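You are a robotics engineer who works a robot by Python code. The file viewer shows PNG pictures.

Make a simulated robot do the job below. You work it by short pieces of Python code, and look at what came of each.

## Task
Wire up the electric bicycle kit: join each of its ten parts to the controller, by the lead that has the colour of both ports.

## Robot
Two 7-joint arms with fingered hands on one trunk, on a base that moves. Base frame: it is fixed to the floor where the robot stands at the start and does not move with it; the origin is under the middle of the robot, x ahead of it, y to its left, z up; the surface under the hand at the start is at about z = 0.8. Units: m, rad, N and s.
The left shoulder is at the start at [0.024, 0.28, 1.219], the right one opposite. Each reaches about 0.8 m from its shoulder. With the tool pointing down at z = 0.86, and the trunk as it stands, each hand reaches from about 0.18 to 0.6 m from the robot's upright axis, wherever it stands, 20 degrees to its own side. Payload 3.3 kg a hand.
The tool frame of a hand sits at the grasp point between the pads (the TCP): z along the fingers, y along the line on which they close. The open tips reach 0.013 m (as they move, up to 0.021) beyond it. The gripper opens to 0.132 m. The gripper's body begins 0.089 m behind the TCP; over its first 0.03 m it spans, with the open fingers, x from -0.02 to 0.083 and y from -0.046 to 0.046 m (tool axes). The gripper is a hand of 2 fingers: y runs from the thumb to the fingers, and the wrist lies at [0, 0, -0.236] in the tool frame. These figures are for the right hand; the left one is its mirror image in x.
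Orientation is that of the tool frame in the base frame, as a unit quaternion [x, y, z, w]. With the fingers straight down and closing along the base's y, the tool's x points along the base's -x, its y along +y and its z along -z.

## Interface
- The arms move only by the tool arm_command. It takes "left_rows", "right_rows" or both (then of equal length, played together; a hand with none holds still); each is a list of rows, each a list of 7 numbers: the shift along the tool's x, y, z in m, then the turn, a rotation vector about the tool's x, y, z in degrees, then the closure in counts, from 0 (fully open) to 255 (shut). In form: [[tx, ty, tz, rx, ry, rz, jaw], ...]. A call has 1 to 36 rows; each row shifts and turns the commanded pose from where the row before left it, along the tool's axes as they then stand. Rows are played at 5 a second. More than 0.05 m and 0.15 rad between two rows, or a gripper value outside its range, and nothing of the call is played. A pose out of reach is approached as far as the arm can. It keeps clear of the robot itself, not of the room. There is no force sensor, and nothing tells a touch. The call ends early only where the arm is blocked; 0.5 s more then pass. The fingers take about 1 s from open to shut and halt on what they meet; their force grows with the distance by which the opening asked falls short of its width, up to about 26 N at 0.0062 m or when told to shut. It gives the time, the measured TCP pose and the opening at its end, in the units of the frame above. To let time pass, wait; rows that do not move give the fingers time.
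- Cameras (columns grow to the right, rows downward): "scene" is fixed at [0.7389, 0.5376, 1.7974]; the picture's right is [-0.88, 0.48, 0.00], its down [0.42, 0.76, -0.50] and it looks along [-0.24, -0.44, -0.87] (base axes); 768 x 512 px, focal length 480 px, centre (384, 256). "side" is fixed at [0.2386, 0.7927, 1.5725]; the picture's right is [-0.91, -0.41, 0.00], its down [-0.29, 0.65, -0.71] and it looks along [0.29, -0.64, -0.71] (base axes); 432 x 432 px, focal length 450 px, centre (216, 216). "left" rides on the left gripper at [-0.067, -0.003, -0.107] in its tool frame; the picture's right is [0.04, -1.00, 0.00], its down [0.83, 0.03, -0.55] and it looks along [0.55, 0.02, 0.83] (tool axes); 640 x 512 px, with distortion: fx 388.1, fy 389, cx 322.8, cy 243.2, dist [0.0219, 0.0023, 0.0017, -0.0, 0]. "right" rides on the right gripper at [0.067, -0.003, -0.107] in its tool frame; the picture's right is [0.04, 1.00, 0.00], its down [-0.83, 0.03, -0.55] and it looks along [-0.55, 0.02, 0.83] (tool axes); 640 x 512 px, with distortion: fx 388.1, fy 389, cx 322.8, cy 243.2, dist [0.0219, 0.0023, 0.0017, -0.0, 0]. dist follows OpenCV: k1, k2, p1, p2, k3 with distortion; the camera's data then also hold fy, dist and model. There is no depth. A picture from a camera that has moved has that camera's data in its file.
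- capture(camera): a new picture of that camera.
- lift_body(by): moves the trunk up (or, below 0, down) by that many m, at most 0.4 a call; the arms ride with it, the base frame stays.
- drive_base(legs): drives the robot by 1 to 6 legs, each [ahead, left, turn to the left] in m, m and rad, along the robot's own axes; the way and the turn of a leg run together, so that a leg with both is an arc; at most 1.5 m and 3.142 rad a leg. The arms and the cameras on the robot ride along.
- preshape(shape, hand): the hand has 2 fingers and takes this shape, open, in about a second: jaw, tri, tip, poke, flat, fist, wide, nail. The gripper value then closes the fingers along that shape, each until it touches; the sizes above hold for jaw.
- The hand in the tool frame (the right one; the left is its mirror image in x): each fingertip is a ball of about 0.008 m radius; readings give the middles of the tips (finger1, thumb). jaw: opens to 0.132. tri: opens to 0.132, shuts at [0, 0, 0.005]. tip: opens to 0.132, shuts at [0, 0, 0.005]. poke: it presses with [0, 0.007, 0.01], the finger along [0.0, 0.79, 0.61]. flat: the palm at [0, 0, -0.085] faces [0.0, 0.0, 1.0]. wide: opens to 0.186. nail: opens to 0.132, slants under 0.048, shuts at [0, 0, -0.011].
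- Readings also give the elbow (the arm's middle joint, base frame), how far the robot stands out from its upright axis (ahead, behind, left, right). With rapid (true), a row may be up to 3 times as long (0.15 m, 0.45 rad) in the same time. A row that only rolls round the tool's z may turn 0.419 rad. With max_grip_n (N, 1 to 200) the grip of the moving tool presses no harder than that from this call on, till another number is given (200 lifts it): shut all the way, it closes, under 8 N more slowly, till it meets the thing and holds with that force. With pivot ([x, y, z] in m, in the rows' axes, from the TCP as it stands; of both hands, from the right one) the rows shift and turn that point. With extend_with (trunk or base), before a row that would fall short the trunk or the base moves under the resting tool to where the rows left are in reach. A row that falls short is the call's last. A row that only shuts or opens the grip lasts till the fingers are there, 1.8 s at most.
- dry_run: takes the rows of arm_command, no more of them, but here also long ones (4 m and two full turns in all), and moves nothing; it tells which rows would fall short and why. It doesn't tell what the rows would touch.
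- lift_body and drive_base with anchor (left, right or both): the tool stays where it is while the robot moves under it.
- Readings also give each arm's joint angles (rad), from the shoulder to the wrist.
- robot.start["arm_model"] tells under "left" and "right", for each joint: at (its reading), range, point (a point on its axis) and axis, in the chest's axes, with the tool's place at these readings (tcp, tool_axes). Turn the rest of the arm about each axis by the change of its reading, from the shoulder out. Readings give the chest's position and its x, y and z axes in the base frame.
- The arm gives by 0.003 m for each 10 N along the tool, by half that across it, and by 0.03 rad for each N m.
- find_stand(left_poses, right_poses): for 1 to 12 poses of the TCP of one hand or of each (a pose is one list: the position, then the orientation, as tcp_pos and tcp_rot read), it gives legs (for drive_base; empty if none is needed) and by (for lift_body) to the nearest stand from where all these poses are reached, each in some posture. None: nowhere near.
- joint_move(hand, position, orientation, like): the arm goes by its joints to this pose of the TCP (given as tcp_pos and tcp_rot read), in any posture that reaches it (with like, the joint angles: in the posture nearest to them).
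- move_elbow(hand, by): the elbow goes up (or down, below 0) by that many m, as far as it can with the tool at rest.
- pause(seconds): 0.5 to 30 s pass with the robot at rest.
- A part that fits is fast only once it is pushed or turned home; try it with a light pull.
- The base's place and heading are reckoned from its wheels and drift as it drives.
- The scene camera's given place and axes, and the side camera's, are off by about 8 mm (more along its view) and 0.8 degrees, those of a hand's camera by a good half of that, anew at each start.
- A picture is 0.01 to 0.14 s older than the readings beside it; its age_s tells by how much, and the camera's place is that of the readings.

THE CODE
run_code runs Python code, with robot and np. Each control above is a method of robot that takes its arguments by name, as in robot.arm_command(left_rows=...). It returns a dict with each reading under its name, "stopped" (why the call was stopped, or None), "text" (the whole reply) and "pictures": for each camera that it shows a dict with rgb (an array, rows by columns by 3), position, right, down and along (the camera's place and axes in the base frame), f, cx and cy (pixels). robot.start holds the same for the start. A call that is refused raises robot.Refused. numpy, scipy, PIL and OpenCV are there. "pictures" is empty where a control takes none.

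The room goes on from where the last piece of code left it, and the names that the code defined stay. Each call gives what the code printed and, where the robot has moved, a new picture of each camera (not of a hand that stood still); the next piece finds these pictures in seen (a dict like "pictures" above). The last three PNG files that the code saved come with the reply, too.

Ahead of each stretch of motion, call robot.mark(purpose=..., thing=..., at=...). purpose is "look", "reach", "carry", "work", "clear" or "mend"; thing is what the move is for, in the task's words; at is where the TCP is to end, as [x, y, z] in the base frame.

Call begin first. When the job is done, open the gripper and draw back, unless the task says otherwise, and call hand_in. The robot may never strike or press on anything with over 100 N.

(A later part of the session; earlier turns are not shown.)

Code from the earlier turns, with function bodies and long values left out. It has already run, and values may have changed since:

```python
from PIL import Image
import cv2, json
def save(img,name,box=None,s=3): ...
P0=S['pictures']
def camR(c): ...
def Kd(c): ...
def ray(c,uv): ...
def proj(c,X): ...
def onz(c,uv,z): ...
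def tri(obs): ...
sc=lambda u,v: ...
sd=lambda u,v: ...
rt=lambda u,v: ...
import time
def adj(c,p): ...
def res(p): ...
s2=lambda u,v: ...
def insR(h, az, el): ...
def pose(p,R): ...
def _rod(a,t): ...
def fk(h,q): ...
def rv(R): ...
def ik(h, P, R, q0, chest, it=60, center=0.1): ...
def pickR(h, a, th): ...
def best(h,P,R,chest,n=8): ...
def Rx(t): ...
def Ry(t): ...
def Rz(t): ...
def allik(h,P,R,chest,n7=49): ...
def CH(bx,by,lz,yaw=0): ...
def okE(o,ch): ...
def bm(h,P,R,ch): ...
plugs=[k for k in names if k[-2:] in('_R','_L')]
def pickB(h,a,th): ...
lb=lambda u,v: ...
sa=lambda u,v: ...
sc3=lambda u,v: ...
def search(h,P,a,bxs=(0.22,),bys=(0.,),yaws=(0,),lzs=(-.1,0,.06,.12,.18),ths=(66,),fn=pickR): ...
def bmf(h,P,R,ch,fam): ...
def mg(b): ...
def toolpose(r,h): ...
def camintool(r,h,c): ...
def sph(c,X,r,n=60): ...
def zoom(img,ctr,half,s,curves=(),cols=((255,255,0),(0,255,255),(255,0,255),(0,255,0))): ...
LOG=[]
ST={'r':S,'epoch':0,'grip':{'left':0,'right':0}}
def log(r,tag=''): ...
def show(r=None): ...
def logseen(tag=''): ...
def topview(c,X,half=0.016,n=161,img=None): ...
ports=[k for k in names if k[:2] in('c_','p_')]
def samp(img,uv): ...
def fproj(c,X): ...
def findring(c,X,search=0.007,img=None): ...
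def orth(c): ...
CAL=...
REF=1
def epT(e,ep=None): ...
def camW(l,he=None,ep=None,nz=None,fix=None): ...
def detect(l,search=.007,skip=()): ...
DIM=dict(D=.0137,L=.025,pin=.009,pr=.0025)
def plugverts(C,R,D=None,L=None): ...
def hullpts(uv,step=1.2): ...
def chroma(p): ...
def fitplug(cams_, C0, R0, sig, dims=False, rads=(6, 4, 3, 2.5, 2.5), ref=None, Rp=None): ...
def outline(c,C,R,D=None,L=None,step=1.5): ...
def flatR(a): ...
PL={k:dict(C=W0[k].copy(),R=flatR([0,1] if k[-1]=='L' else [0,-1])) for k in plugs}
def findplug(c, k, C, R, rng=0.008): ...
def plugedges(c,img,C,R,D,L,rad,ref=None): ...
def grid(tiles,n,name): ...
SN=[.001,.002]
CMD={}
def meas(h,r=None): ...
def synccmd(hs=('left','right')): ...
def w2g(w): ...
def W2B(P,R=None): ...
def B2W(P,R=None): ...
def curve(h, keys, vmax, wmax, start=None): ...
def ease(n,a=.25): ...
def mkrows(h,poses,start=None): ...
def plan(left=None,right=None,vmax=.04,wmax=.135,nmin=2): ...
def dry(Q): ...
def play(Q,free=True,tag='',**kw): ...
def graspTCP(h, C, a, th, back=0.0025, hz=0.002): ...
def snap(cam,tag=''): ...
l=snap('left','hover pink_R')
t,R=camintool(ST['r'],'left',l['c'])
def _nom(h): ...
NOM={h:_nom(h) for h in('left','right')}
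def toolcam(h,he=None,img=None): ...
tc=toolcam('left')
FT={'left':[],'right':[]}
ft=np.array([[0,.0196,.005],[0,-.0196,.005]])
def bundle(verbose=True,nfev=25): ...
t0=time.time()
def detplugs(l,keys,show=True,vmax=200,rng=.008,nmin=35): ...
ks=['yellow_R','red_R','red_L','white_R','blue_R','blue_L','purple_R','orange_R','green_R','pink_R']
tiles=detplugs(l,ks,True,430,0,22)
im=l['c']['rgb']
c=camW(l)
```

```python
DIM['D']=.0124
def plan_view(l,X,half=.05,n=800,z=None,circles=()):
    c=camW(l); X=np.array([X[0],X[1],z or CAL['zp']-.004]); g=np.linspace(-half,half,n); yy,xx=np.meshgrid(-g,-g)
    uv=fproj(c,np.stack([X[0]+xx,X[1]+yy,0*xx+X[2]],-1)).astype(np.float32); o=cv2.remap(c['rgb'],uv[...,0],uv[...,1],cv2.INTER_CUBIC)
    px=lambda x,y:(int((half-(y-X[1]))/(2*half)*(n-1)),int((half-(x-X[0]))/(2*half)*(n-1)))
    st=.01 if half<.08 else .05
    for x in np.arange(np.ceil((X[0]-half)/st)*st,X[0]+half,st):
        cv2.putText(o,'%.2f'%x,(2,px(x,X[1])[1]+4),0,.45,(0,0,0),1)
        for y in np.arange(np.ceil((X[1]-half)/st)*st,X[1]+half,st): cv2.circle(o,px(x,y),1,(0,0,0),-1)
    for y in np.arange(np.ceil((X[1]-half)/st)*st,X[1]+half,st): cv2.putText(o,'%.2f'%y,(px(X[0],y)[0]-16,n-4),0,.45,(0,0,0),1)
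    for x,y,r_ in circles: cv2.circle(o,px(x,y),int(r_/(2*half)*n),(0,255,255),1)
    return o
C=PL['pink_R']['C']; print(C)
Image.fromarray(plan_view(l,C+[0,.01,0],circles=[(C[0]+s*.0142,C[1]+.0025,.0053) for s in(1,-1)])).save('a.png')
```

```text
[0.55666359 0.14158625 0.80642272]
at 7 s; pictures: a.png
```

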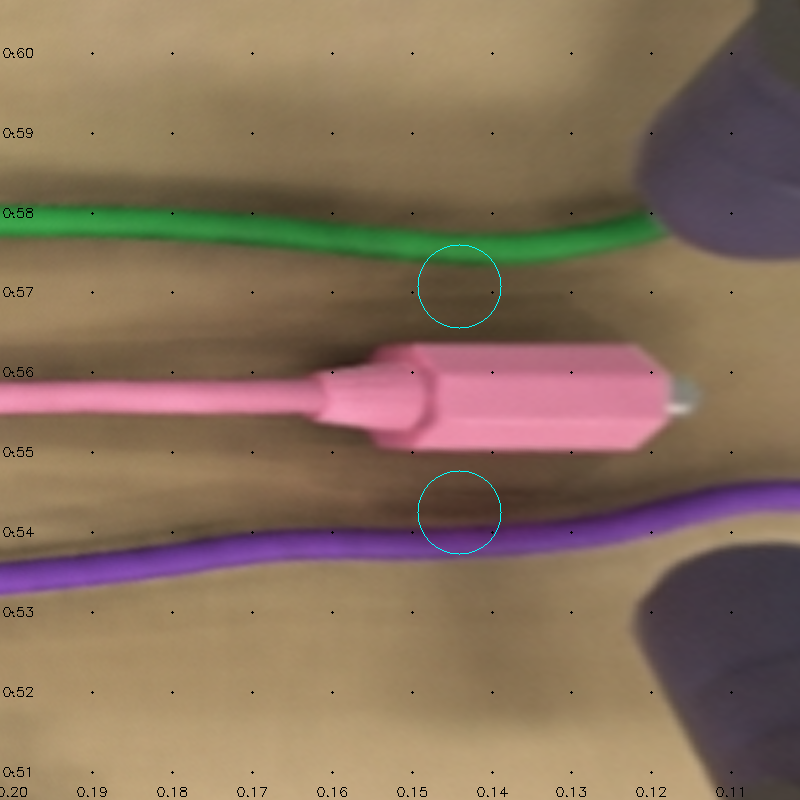

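```python
def vistool(l):
    h=l['cam']; c=camW(l); tc=toolcam(h); Rc=camR(c); Rt=camR(tc); R=Rc@Rt.T; return np.array(c['position'])-R@tc['position'],R
def fixcmd(l):
    h=l['cam']; P,R=W2B(*vistool(l)); print(h,'vis-cmd mm',np.round((P-CMD[h][0])*1e3,1),'mrad',np.round(rv(R@CMD[h][1].T)*1e3,1)); CMD[h]=(P,R)
fixcmd(l)
Pg,Rg=graspTCP('left',PL['pink_R']['C'],[0,-1],70,hz=.0016)
b=np.array([0.0005,.022,0])
Q=plan(left=[(Pg+b+[0,0,.010],Rg,w2g(.006)),(Pg+b,Rg,w2g(.006))],vmax=.009)
q2=[(Pg+b,Rg,w2g(.011)),(Pg+b*.9,Rg,w2g(.0155)),(Pg+b*.75,Rg,w2g(.0155)),(Pg+b*.45,Rg,w2g(.0155)),(Pg+b*.15,Rg,w2g(.0155)),(Pg,Rg,w2g(.0155))]
Q['left']+=q2; print(len(Q['left']))
robot.mark(purpose='reach',thing='pink lead, first plug',at=[float(x) for x in Pg])
r=play(Q,free=False); print(r['left_fingertips'])
l=snap('left','at pink_R')
def intool(l,C,R,sig,**kw):
    tc=toolcam(l['cam'],img=l['c']['rgb']); return fitplug([tc],C,R,sig,**kw),tc
P,R=CMD['left']; Ct,Rt=R.T@(PL['pink_R']['C']-P),R.T@PL['pink_R']['R']
f,tc=intool(l,Ct,Rt,[.002,.002,.002,.05,.02,1e-3]); print('plug shift (up,side,along) mm',np.round(f['d'][:3]*1e3,2),'sd',np.round(f['sd'][:3]*1e3,2),np.round(np.degrees(f['d'][3:]),1),f['n'],f['med'],'in tool',np.round(f['C'],4))
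Image.fromarray(zoom(l['c']['rgb'],(328,210),(110,80),5,[outline(tc,f['C'],f['R'])])).save('a.png')
```

```text
left vis-cmd mm [-1.6  2.1  2.6] mrad [ 1.1 -1.7 -3.1]
11
left meas-cmd mm [ 2.  -2.   0.5] mrad [ 0.9 -5.7  8.2] w 0.0153 q [1.51, 0.4, -1.95, 1.68, -0.85, 0.02, -0.44]
[[0.0005, 0.0104, 0.0033], [-0.0003, -0.0123, 0.0032]]
plug shift (up,side,along) mm [-0.45 -0.32  1.41] sd [0.61 0.06 0.74] [1.6 0.  0. ] 87 0.28027865966947496 in tool [ 0.003  -0.0003  0.0083]
at 10 s; pictures: scene, left, side, a.png
```

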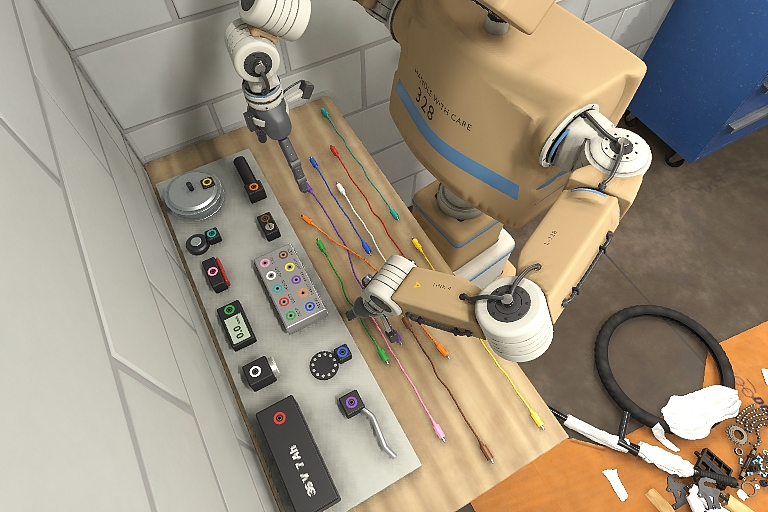

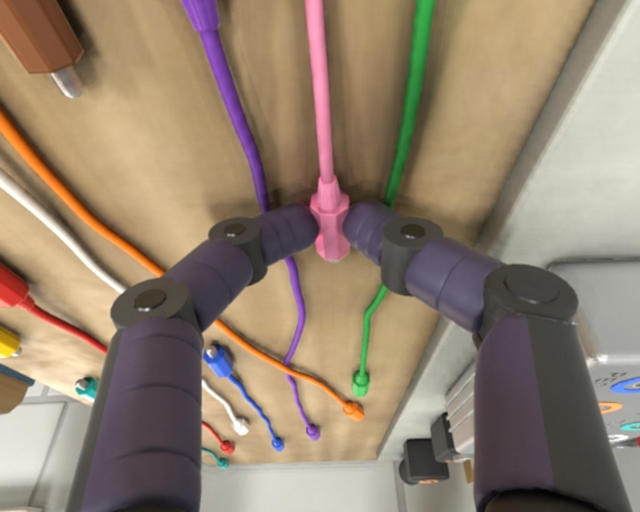

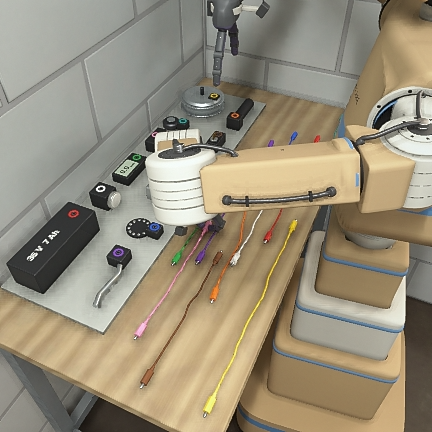

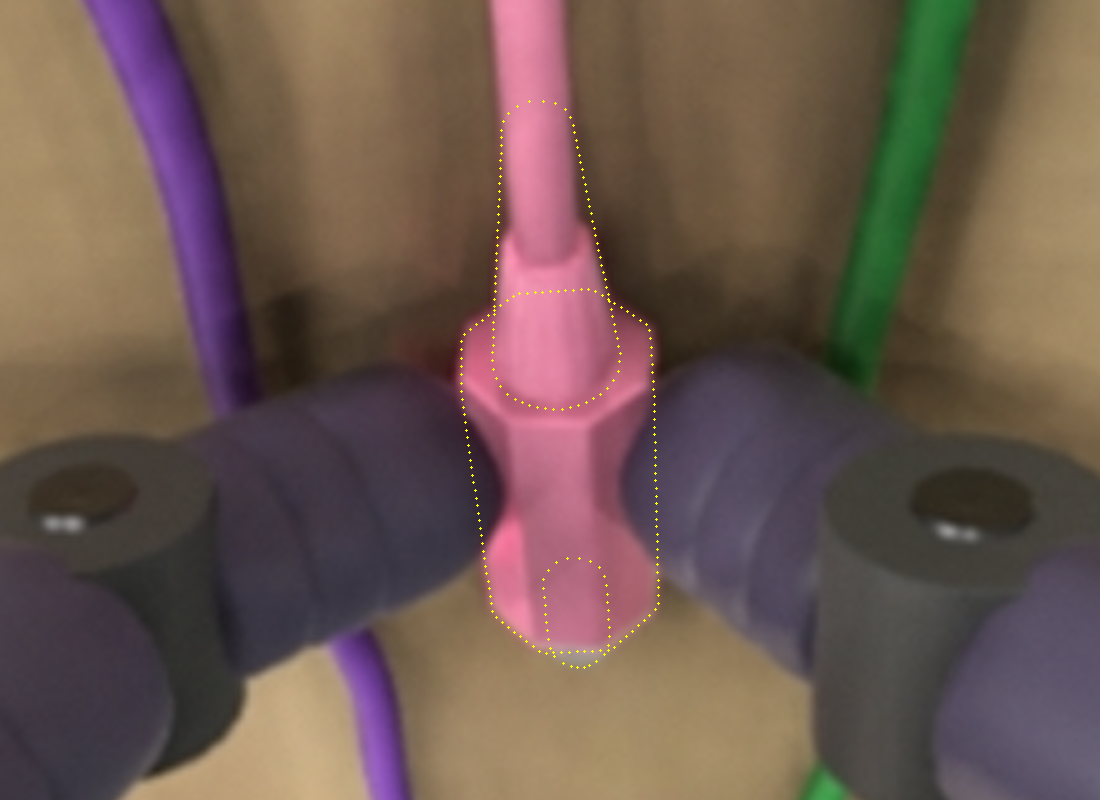

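```python
print(ST['r']['text'])
ks=['red_R','white_R','blue_R','blue_L','purple_R','orange_R','green_R','teal_L']
tiles=detplugs(l,ks,False,470,0,22); bundle(); tiles=detplugs(l,ks,True,470,0,22); bundle()
P,R=vistool(l); print('tool',P,'balls',[np.round(P+R@x,4) for x in np.array(ST['r']['left_fingertips'])],'planned',Pg)
c=camW(l); tc=toolcam('left')
Image.fromarray(zoom(l['c']['rgb'],(328,210),(110,80),5,[sph(tc,X,.008) for X in np.array(ST['r']['left_fingertips'])]+[outline(c,PL['pink_R']['C'],PL['pink_R']['R'])])).save('a.png')
Image.fromarray(np.hstack([plan_view(LOG[-2],C+[0,.01,0],.07,600),plan_view(l,C+[0,.01,0],.07,600)])).save('b.png')
Image.fromarray(zoom(l['c']['rgb'],(70,60),(70,60),5,[outline(c,PL['brown_R']['C'],PL['brown_R']['R'])])).save('c.png')
```

```text
t: 10.1
left_tcp_pos: [0.5587, 0.1438, 0.8132]
left_tcp_rot: [0.699, -0.694, 0.125, 0.12]
left_width: 0.0153
left_shape: jaw
left_fingertips: [[0.0005, 0.0104, 0.0033], [-0.0003, -0.0123, 0.0032]]
left_joint angles: [1.511, 0.396, -1.953, 1.676, -0.848, 0.023, -0.445]
left_elbow: [0.4543, 0.4055, 1.1878]
right_tcp_pos: [0.612, -0.0766, 1.1011]
right_tcp_rot: [-0.069, 0.998, -0.001, -0.001]
right_width: 0.1319
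right_shape: jaw
right_fingertips: [[-0.0006, 0.0742, 0.0049], [0.0006, -0.074, 0.0048]]
right_joint angles: [2.281, 0.159, -1.864, 1.536, -1.436, 0.682, 1.321]
right_elbow: [0.5033, -0.265, 1.3995]
left joints allow a turn about the tool's z of: [2.793, -3.665]
trunk travel left (down, up): [-0.5, 0.261]
robot x, y, heading: [0.2115, -0.0001, 0.131]
stands out: [0.435, 0.301, 0.437, 0.362]
chest position: [0.2171, -0.001, 1.2179]
chest axes: [[0.9904, 0.1361, -0.0238], [-0.1362, 0.9907, -0.0003], [0.0235, 0.0036, 0.9997]]
rms 0.43 it 2 zp 0.8061 +-0.0008 c_pink [ 0.7139 -0.0455  0.8513]
 he {'left': [-2.6, -0.7, -2.0, -9.9, -2.2, 2.2], 'right': [0.7, -1.7, 2.0, -6.7, -7.1, -6.8]} ep {1: [0.0, 0.0, 0.0], 0: [-2.8, -1.4, 0.2]}
 nz rms [0.33 0.82 1.06 0.91 0.51 0.48] last [ 0.   0.8  0.7 -0.8  0.6  0.3]
left at pink_R red_R [ 1.1  3.3 -0. ] yaw -0.7 24 0.12
left at pink_R white_R [ 0.7 -0.  -0. ] yaw -1.4 27 0.18
left at pink_R blue_R [ 0.5  3.1 -0. ] yaw -1.5 25 0.09
left at pink_R blue_L [0.2 0.5 0. ] yaw 0.7 41 0.13
left at pink_R purple_R [ 0.2  1.1 -0. ] yaw 3.7 29 0.12
left at pink_R orange_R [-0.2  1.   0. ] yaw 2.8 36 0.13
left at pink_R green_R [-0.1 -0.8  0. ] yaw 0.1 49 0.13
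left at pink_R teal_L [ 0.2 -0.3 -0. ] yaw -2.0 12 0.31
rms 0.43 it 1 zp 0.8062 +-0.0007 c_pink [ 0.7139 -0.0454  0.8514]
 he {'left': [-2.5, -0.8, -2.0, -10.8, -2.5, 1.8], 'right': [0.6, -1.7, 2.0, -6.7, -6.9, -6.9]} ep {1: [0.0, 0.0, 0.0], 0: [-2.8, -1.6, 0.2]}
 nz rms [0.36 0.85 1.03 0.96 0.58 0.46] last [ 0.1  0.9  0.7 -1.   0.9 -0.1]
tool [0.55849898 0.14432153 0.81426926] balls [array([0.5481, 0.1427, 0.8113]), array([0.5708, 0.1436, 0.8112])] planned [0.55666359 0.14579635 0.81272119]
at 10 s; pictures: a.png, b.png, c.png
```

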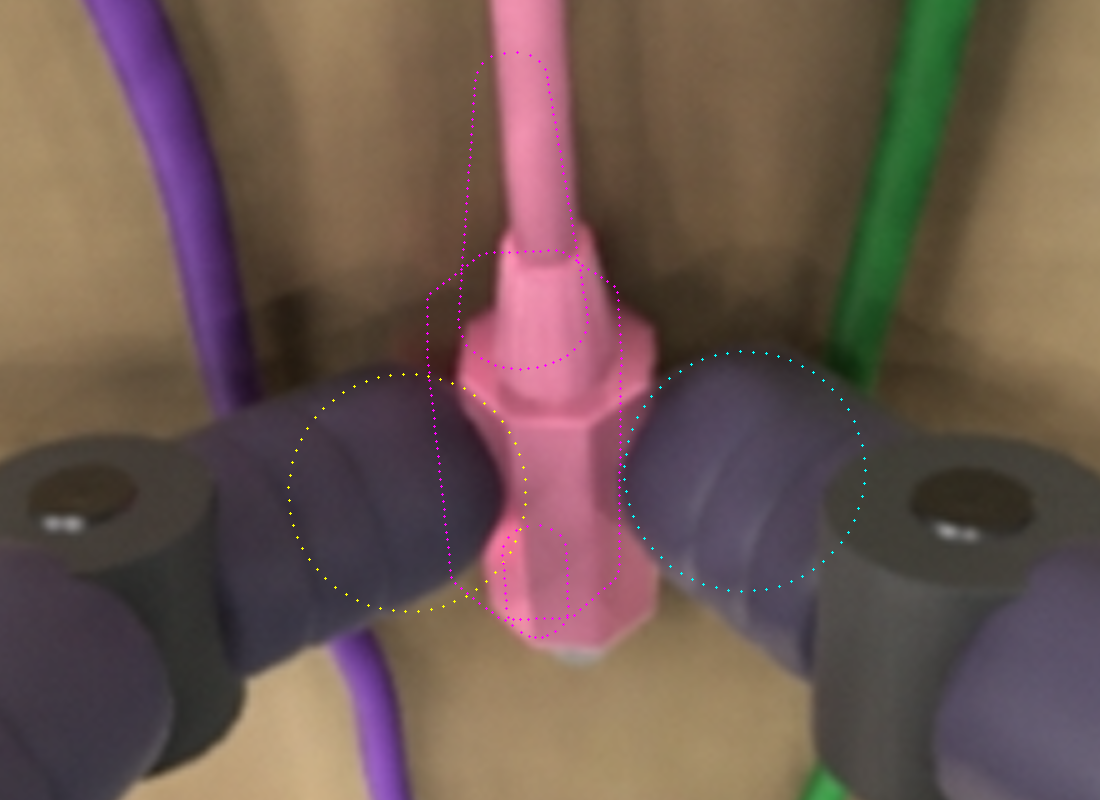

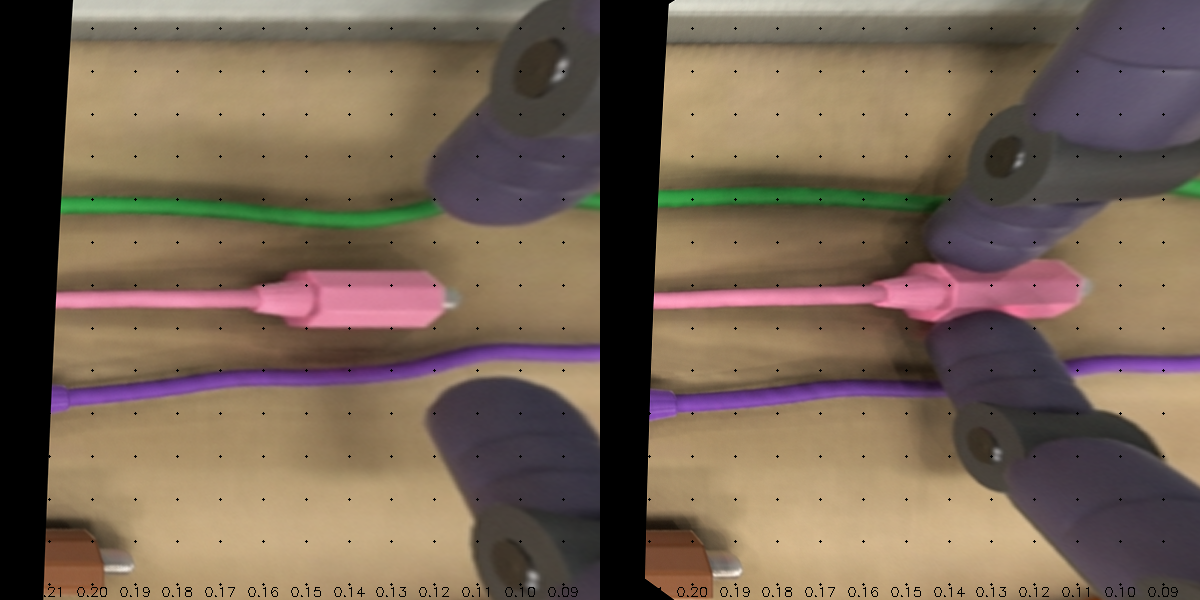

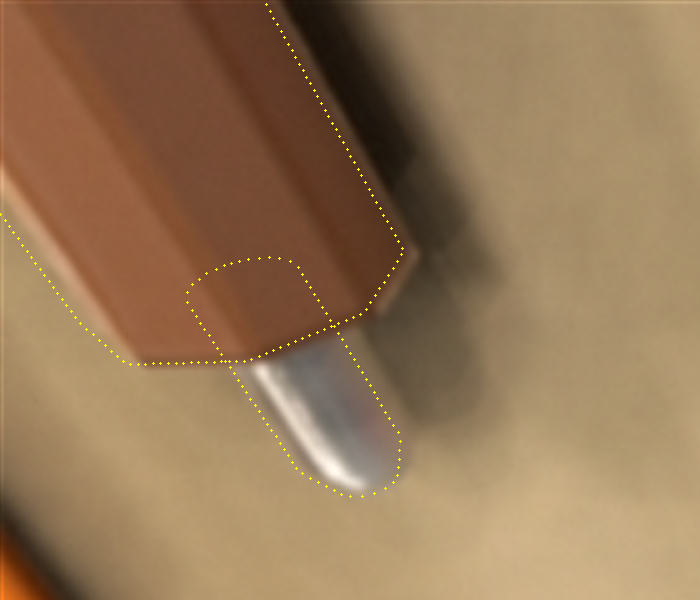

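```python
robot.mark(purpose='mend',thing='pink lead, first plug',at=[float(x) for x in Pg+[.002,-.003,.006]])
P,R=CMD['left']
r=play({'left':[(P+[0,0,.003],R,w2g(.0155)),(P+[0,0,.006],R,w2g(.0155))]},free=False); print(r['left_fingertips'])
l=snap('left','above pink_R'); ks=['white_R','blue_L','purple_R','orange_R','green_R']
detplugs(l,ks,False,470,0,22); bundle(); P,R=vistool(l); print('tool',P,'balls',[np.round(P+R@x,4) for x in np.array(ST['r']['left_fingertips'])],'cmd',CMD['left'][0])
c=camW(l); f=fitplug([c],PL['pink_R']['C']+[.002,-.003,0],PL['pink_R']['R'],[1e-4,.003,.003,.1,1e-3,1e-3]); print(f['C'],np.degrees(f['d'][3:]),f['n'],f['med'])
tc=toolcam('left')
Image.fromarray(zoom(l['c']['rgb'],(328,210),(110,80),5,[sph(tc,X,.008) for X in np.array(ST['r']['left_fingertips'])]+[outline(c,f['C'],f['R'])])).save('a.png')
```

```text
left meas-cmd mm [ 1.5 -2.5 -2.3] mrad [2.3 1.2 7. ] w 0.0145 q [1.52, 0.39, -1.95, 1.68, -0.86, 0.03, -0.44]
[[0.0001, 0.0147, 0.0044], [-0.0001, -0.016, 0.0047]]
rms 0.43 it 3 zp 0.8060 +-0.0007 c_pink [ 0.7143 -0.0454  0.8513]
 he {'left': [-2.5, -0.8, -2.0, -10.8, -3.0, 2.1], 'right': [0.6, -1.8, 2.0, -7.1, -6.9, -7.1]} ep {1: [0.0, 0.0, 0.0], 0: [-2.4, -1.5, 0.1]}
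 nz rms [0.57 0.8  0.95 0.89 0.53 0.82] last [-1.  -0.1  0.5 -0.5  0.3 -1.6]
tool [0.55739494 0.1433308  0.81580334] balls [array([0.5427, 0.1417, 0.8117]), array([0.5734, 0.1419, 0.8113])] cmd [0.55666359 0.14579635 0.81872119]
[0.55866271 0.1376917  0.80604056] [1.96762829e+00 1.67731651e-03 1.04268765e-03] 122 0.2404159333571051
at 11 s; pictures: scene, left, side, a.png
```

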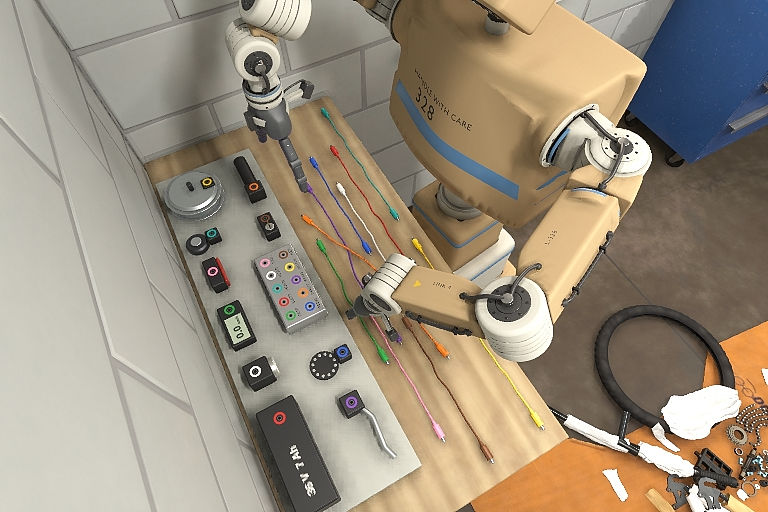

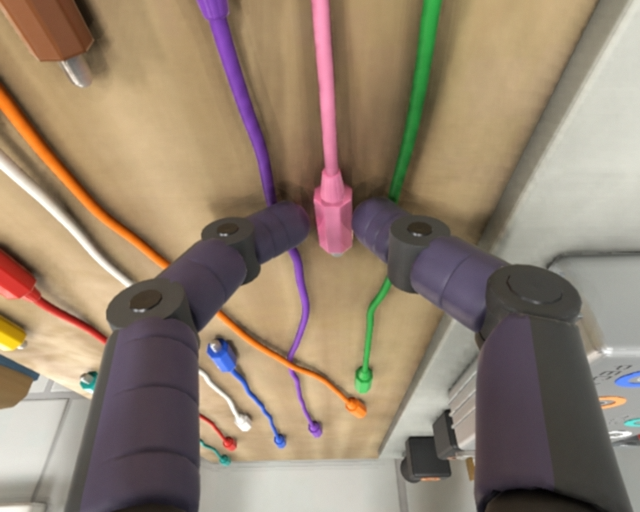

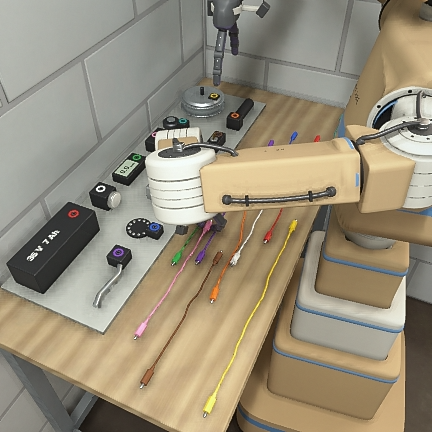

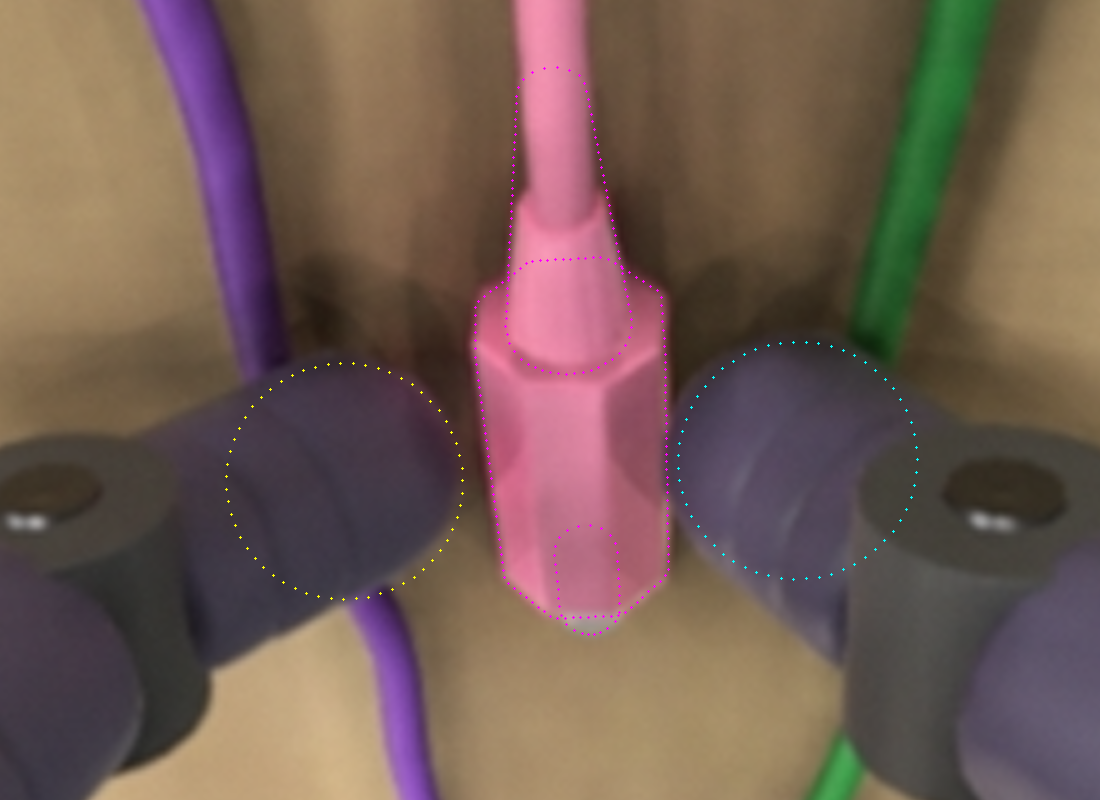

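```python
def plug_in_tool(l,C,R,sig=(.0004,.002,.003,.05,.01,1e-3),**kw):
    f,tc=intool(l,C,R,list(sig),**kw); return f
def relpose(l,Cw,Rw):
    P,R=vistool(l); return R.T@(Cw-P),R.T@Rw
Cw,Rw=f['C'],f['R']; Ct,Rt=relpose(l,Cw,Rw)
fa=plug_in_tool(l,Ct,Rt,(.003,.002,.003,.05,1e-3,1e-3)); print('before',np.round(fa['d'][:3]*1e3,2),np.round(fa['sd'][:3]*1e3,2),fa['med'])
robot.mark(purpose='reach',thing='pink lead, first plug',at=[0.558,0.143,0.8125])
P,R=CMD['left']
r=play({'left':[(P+[.0003,0,-.002],R,w2g(.0155)),(P+[.0005,0,-.0037],R,w2g(.0155))]},free=False); print(r['left_fingertips'])
l=snap('left','at pink_R 2')
fb=plug_in_tool(l,Ct+Rt@[.003,0,0],Rt,(.003,.002,.003,.05,1e-3,1e-3)); print('plug moved in hand frame (up,side,along)',np.round(Rt.T@(fb['C']-fa['C'])*1e3,2),fb['med'],'tool',np.round(fb['C'],4))
Image.fromarray(zoom(l['c']['rgb'],(328,210),(110,80),5,[sph(tc,X,.008) for X in np.array(ST['r']['left_fingertips'])]+[outline(tc,fb['C'],fb['R'])])).save('a.png')
```

```text
before [ 0.95 -0.07 -1.05] [0.43 0.05 0.52] 0.2028421913808217
left meas-cmd mm [ 1.  -2.4 -1.6] mrad [-1.9 -0.2  7.2] w 0.0165 q [1.51, 0.39, -1.95, 1.68, -0.85, 0.03, -0.44]
[[-0.0001, 0.0158, 0.0056], [0.0002, -0.0163, 0.0044]]
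plug moved in hand frame (up,side,along) [-0.53 -0.71  1.43] 0.16627991106148643 tool [ 0.0024 -0.002   0.0108]
at 12 s; pictures: scene, side, a.png
```

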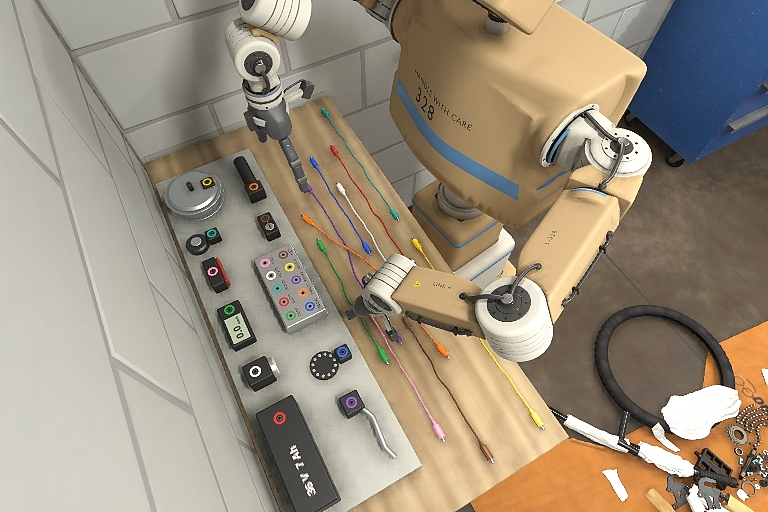

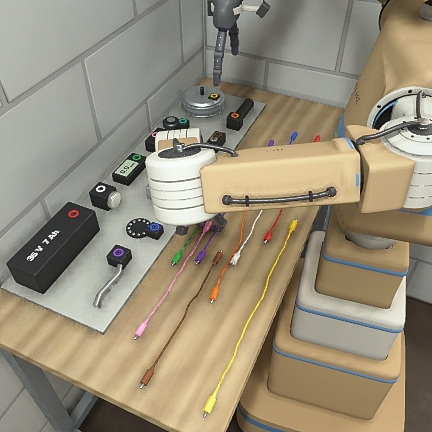

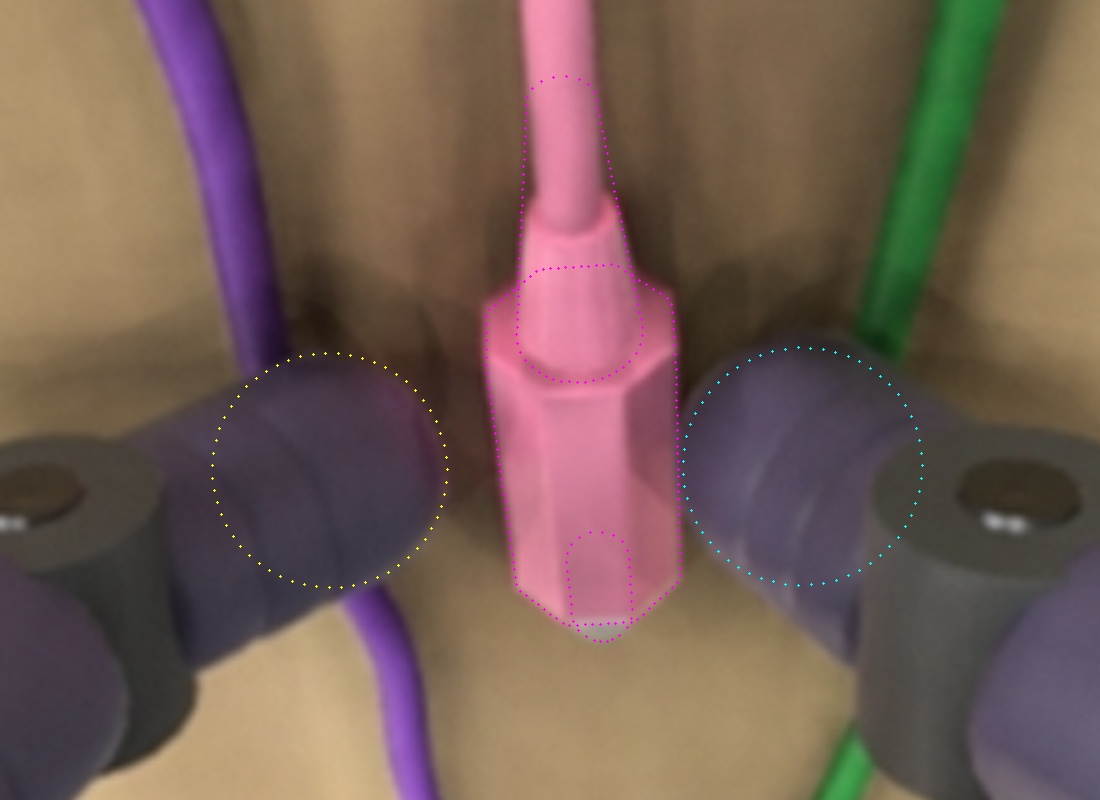

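```python
for q in LOG[-4:]: print(q['tag'],q['cam'],q['c']['position'],q['c']['along'],q['c']['age_s'],q['r']['left_tcp_pos'],q['r']['t'],q['r']['left_joint angles'],q['r']['chest position'])
r2=robot.capture(camera='left'); print(r2['text']); c2=r2['pictures']['left']; print(c2['position'])
def shift(a,b,box):
    x0,y0,x1,y1=box; A=a[y0:y1,x0:x1].astype(np.float32).mean(2);B=b.astype(np.float32).mean(2)[max(y0-20,0):y1+20,max(x0-20,0):x1+20]
    m=cv2.matchTemplate(B,A,cv2.TM_CCOEFF_NORMED); i,j=np.unravel_index(m.argmax(),m.shape); 
    d=lambda a,b,c:.5*(a-c)/(a-2*b+c)
    try: return np.round([j+d(*m[i,j-1:j+2])+max(x0-20,0)-x0,i+d(*m[i-1:i+2,j])+max(y0-20,0)-y0,m.max()],2)
    except Exception: return None
for nm,box in dict(brown=(30,25,100,90),far=(400,435,470,485),green=(345,355,380,400),plug=(312,165,355,200)).items():
    print(nm,[shift(LOG[-2]['c']['rgb'],x,box) for x in(LOG[-3]['c']['rgb'],LOG[-1]['c']['rgb'],c2['rgb'])])
```

```text
hover pink_R left [0.5601 0.2565 0.9258] [-0.023  -0.8029 -0.5956] 0.109 [0.5582, 0.156, 0.8483] 7.4 [1.602, 0.449, -1.937, 1.758, -0.895, 0.079, -0.408] [0.2171, -0.0008, 1.2179]
at pink_R left [0.5603 0.2429 0.8914] [-0.0121 -0.8028 -0.5961] 0.089 [0.5587, 0.1438, 0.8132] 10.1 [1.511, 0.396, -1.953, 1.676, -0.848, 0.023, -0.445] [0.2171, -0.001, 1.2179]
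above pink_R left [0.561  0.2431 0.8929] [-0.0166 -0.8045 -0.5937] 0.104 [0.5582, 0.1433, 0.8164] 11.0 [1.515, 0.394, -1.95, 1.681, -0.857, 0.03, -0.438] [0.2171, -0.001, 1.2178]
at pink_R 2 left [0.5606 0.2442 0.8916] [-0.0176 -0.8051 -0.5929] 0.103 [0.5582, 0.1434, 0.8134] 11.7 [1.511, 0.394, -1.95, 1.677, -0.853, 0.03, -0.443] [0.2167, -0.001, 1.218]
taken
[0.5606 0.2442 0.8916]
brown [array([-9.8 , 11.01,  0.99]), array([-0.63,  1.57,  0.99]), array([-0.64,  1.57,  0.99])]
far [array([-2.14,  2.44,  0.98]), array([0.56, 0.75, 0.99]), array([0.56, 0.74, 0.99])]
green [array([-2.79,  3.5 ,  0.98]), array([0.37, 0.92, 0.98]), array([0.37, 0.91, 0.98])]
plug [array([-2.9 ,  6.81,  0.99]), array([1.91, 0.88, 0.99]), array([1.91, 0.89, 0.99])]
at 12 s; pictures: none, as the robot has not moved
```

```python
r=robot.pause(seconds=1.0); log(r); print(r['left_tcp_pos'],r['left_joint angles'],r['left_fingertips'],r['left_width'])
l=snap('left','at pink_R 3')
for nm,box in dict(brown=(30,25,100,90),far=(400,435,470,485),green=(345,355,380,400),plug=(312,165,355,200)).items():
    print(nm,shift(LOG[-2]['c']['rgb'],l['c']['rgb'],box))
```

```text
[0.5581, 0.1435, 0.8138] [1.513, 0.394, -1.95, 1.676, -0.855, 0.033, -0.443] [[-0.0003, 0.0162, 0.005], [0.0001, -0.0154, 0.005]] 0.0138
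brown [0.73 0.14 1.  ]
far [-0.1  -0.53  0.99]
green [ 0.06 -0.62  0.99]
plug [-0.14 -0.16  1.  ]
at 13 s; pictures: scene, side
```

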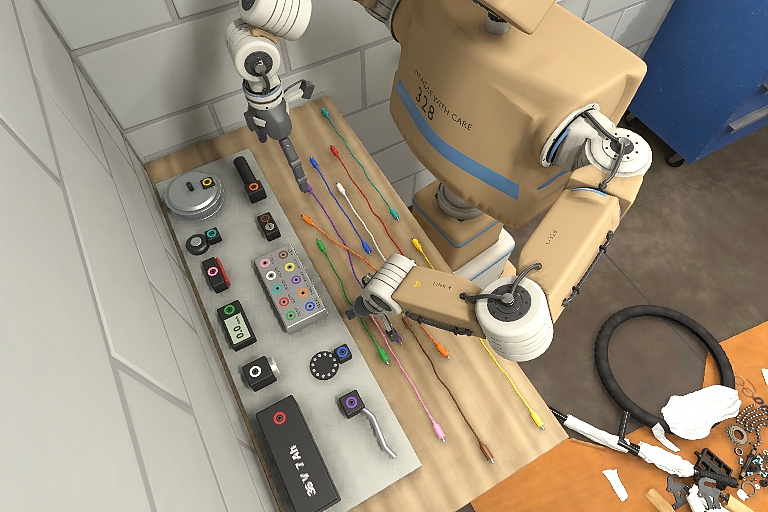

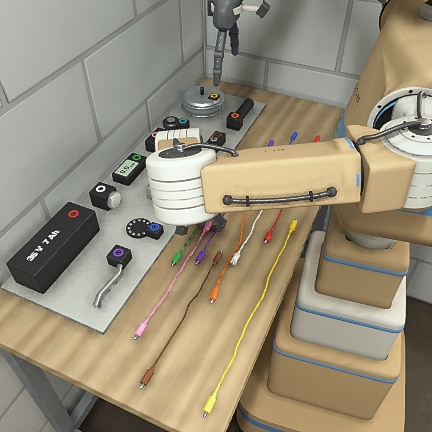

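```python
P,R=CMD['left']
robot.mark(purpose='reach',thing='pink lead, first plug',at=[0.558,0.143,0.8125])
r=play({'left':[(P,R,255)]},free=False); print(r['left_fingertips'],r['left_tcp_pos'])
l=snap('left','closed pink_R')
for nm,box in dict(brown=(30,25,100,90),far=(400,435,470,485),green=(345,355,380,400),plug=(318,165,349,200)).items():
    print(nm,shift(LOG[-2]['c']['rgb'],l['c']['rgb'],box))
fc=plug_in_tool(l,fb['C']+[0,.001,0],fb['R'],(.002,.002,.002,.08,.05,.1)); print('plug moved (up,side,along)',np.round(Rt.T@(fc['C']-fb['C'])*1e3,2),np.round(np.degrees(fc['d'][3:]),1),fc['med'],'tool',np.round(fc['C'],4))
Image.fromarray(zoom(l['c']['rgb'],(328,210),(110,80),5,[sph(tc,X,.008) for X in np.array(ST['r']['left_fingertips'])]+[outline(tc,fc['C'],fc['R'])])).save('a.png')
```

```text
left meas-cmd mm [ 1.5 -2.6 -1.4] mrad [-1.9 -0.2  7.2] w 0.0078 q [1.51, 0.39, -1.95, 1.68, -0.85, 0.03, -0.44]
[[0.0, 0.0124, 0.005], [-0.0004, -0.0116, 0.0052]] [0.5587, 0.1432, 0.8136]
brown [-3.14 -1.06  0.99]
far [-0.98 -0.77  0.99]
green [-1.33 -0.75  0.99]
plug [-6.26 -0.81  0.99]
plug moved (up,side,along) [-1.27  2.27  0.33] [-0.7  2.1  0.9] 0.16398159572256893 tool [0.0024 0.0002 0.0122]
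at 13 s; pictures: scene, left, side, a.png
```

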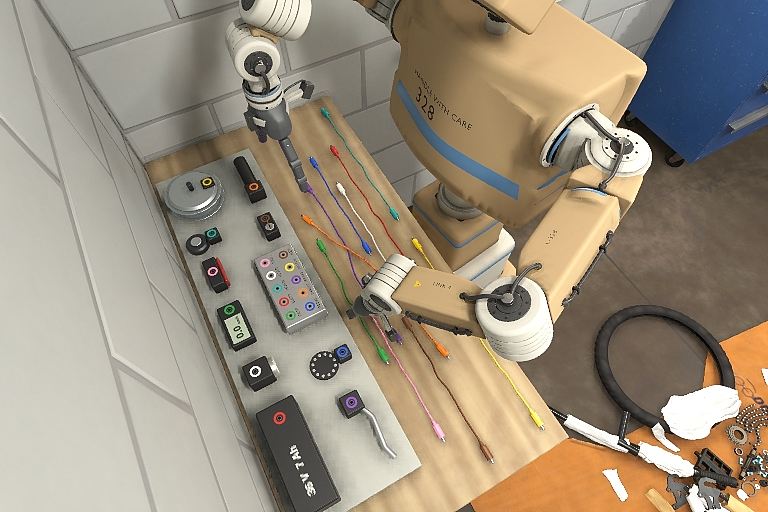

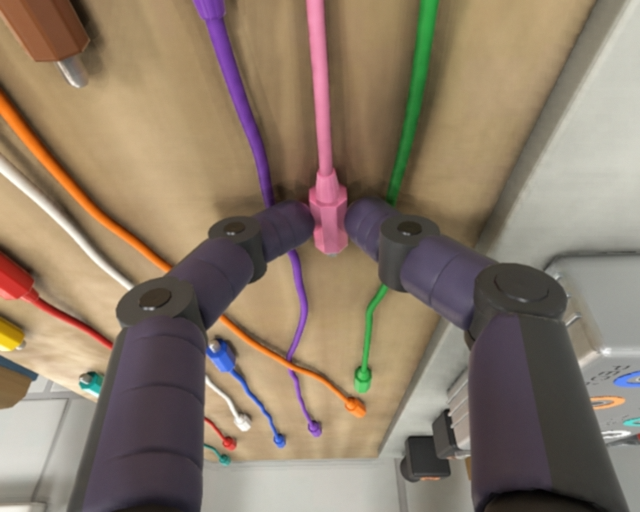

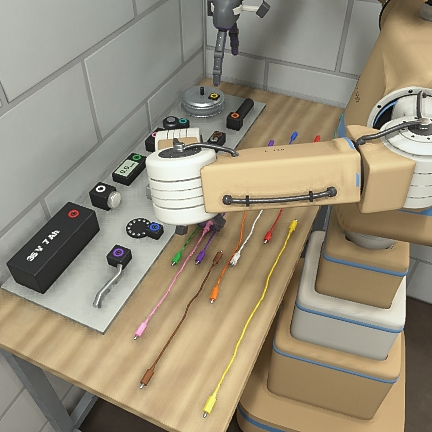

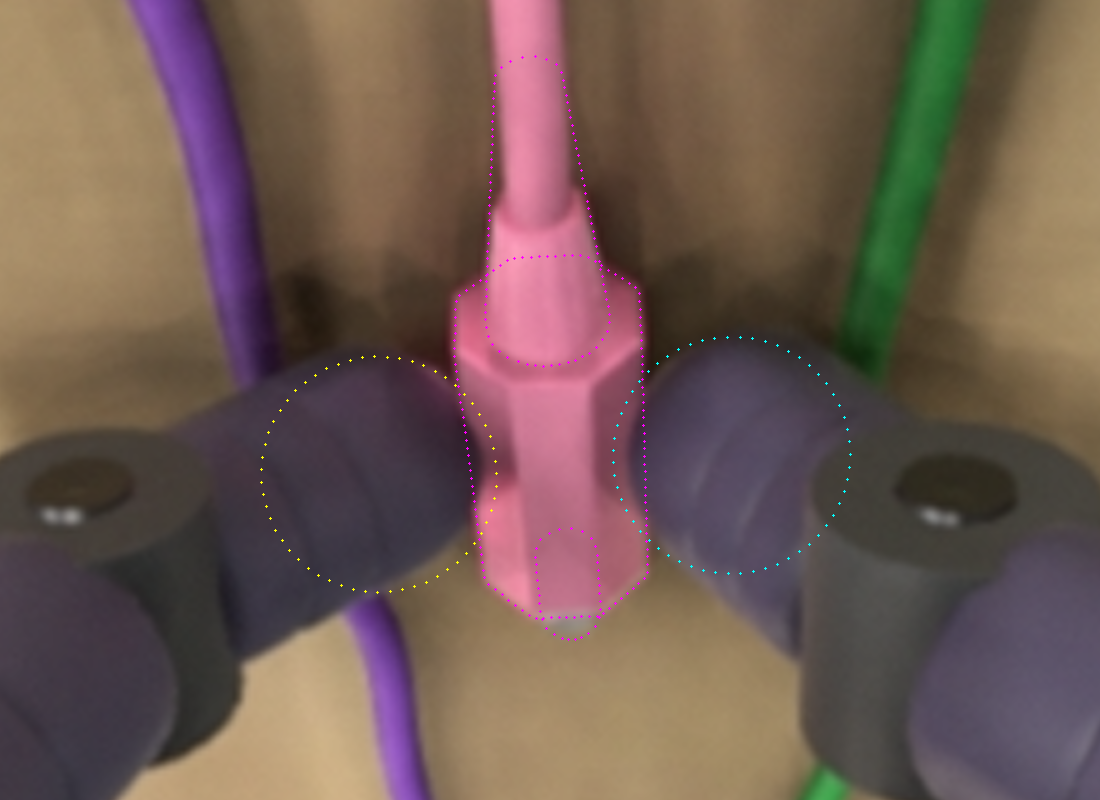

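```python
P,R=CMD['left']
robot.mark(purpose='carry',thing='pink lead, first plug',at=[0.714,-0.045,0.868])
r=play({'left':[(P+[0,0,z],R,255) for z in(.004,.011,.02)]},free=False); print(r['left_fingertips'],r['left_tcp_pos'])
l=snap('left','lifted pink_R')
print(shift(LOG[-2]['c']['rgb'],l['c']['rgb'],(320,185,340,250)))
fd=plug_in_tool(l,fc['C'],fc['R'],(.002,.002,.002,.08,.1,.1)); print('plug moved (up,side,along)',np.round(Rt.T@(fd['C']-fc['C'])*1e3,2),np.round(np.degrees(fd['d'][3:]),1),fd['med'],'tool',np.round(fd['C'],4))
Image.fromarray(zoom(l['c']['rgb'],(328,210),(110,80),5,[outline(tc,fd['C'],fd['R'])])).save('a.png')
detplugs(l,['white_R','blue_L','purple_R','orange_R','green_R'],False,470,0,22); bundle(); print('tool',vistool(l)[0],'cmd',CMD['left'][0]); print([ (q['tag'],np.round(vistool(q)[0],4).tolist()) for q in LOG if q['cam']=='left' and 'nz' in q])
```

```text
left meas-cmd mm [ 1.5 -1.9 -2.7] mrad [ 0.9 -0.2  7.2] w 0.006 q [1.55, 0.41, -1.93, 1.72, -0.89, 0.04, -0.41]
[[-0.0008, 0.0069, 0.0041], [0.0004, -0.0073, 0.002]] [0.5587, 0.1439, 0.8323]
[ 15.87 -16.79   0.5 ]
plug moved (up,side,along) [0.17 0.18 0.11] [-0.1  0.3 -0.1] 0.025667640145106547 tool [0.0025 0.0004 0.012 ]
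rms 0.43 it 2 zp 0.8059 +-0.0007 c_pink [ 0.7142 -0.0454  0.8512]
 he {'left': [-2.5, -0.9, -2.0, -11.2, -2.9, 2.1], 'right': [0.6, -1.8, 2.0, -6.9, -6.9, -7.2]} ep {1: [0.0, 0.0, 0.0], 0: [-2.5, -1.5, 0.1]}
 nz rms [0.56 0.73 0.89 0.83 0.55 0.77] last [ 0.3  0.2  0.3 -0.9 -0.3 -0. ]
tool [0.55746858 0.14373627 0.8334174 ] cmd [0.55716359 0.14579635 0.83502119]
[('start', [0.3489, 0.2106, 1.0787]), ('drive', [0.5268, 0.2571, 1.0783]), ('hover pink_R', [0.557, 0.1581, 0.8491]), ('at pink_R', [0.5588, 0.1443, 0.814]), ('above pink_R', [0.5573, 0.1433, 0.8157]), ('lifted pink_R', [0.5575, 0.1437, 0.8334])]
at 15 s; pictures: scene, left, side, a.png
```

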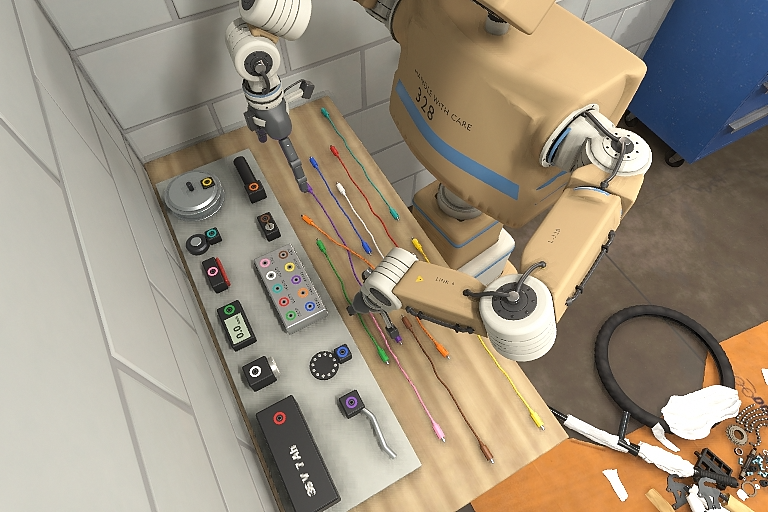

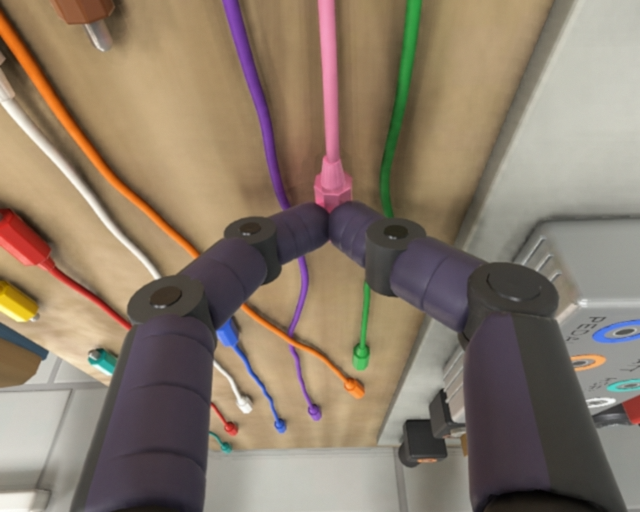

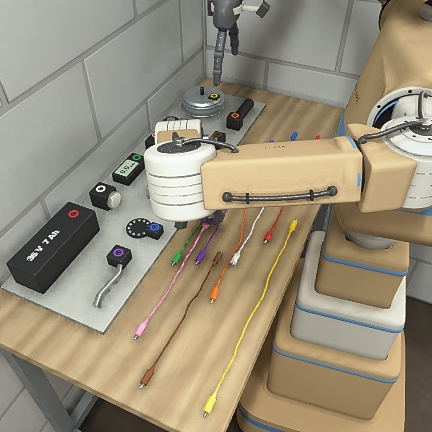

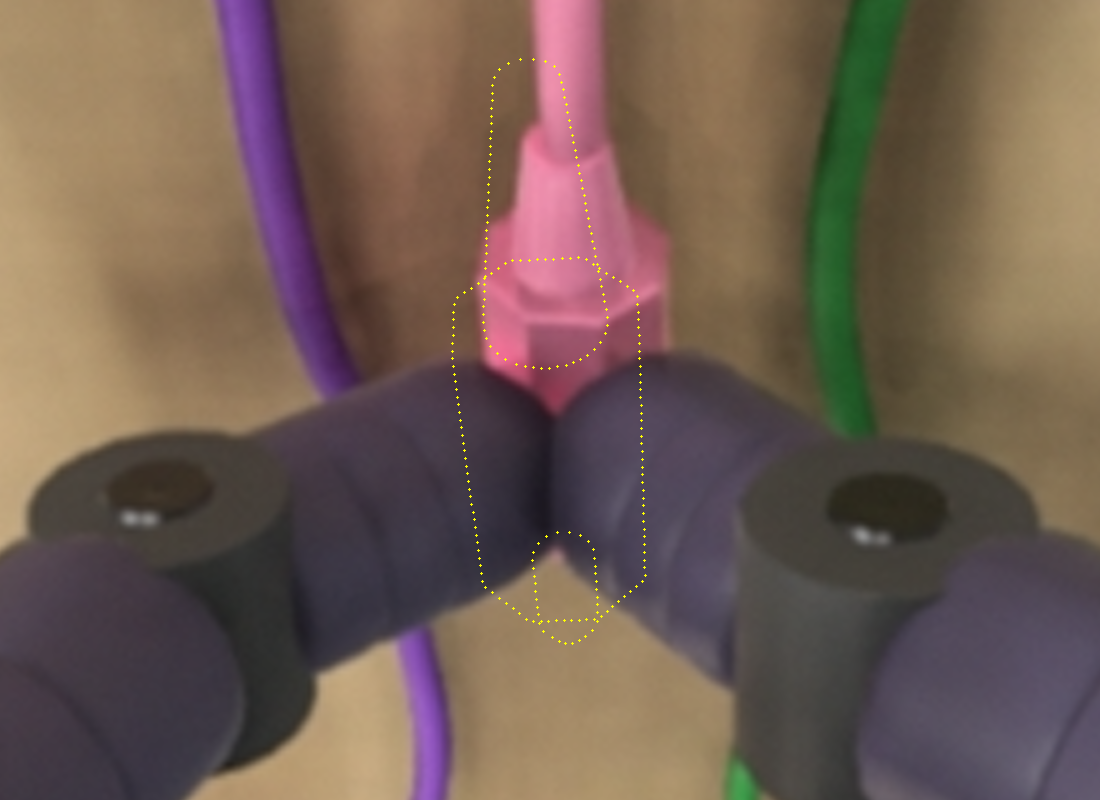

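```python
lr=snap('right','watch'); ls=snap('scene','watch'); ld=snap('side','watch'); l=snap('left','lifted 2')
P,R=vistool(LOG[-5]); tips=[P+R@x for x in np.array(ST['r']['left_fingertips'])]
tl=[]
for q,hf in((lr,45),(ls,30),(ld,30)):
    c=camW(q); u=fproj(c,P+[0,0,-.01]); print(u); tl.append(cv2.resize(zoom(c['rgb'],u,hf,8,[sph(c,X,.008,24) for X in tips]),(640,640)))
tl.append(zoom(l['c']['rgb'],(331,205),40,8))
grid(tl,2,'a.png')
```

```text
[583.06385664  54.36032202]
[366.69836398 304.76046189]
[206.58243773 222.18112227]
at 15 s; pictures: a.png
```

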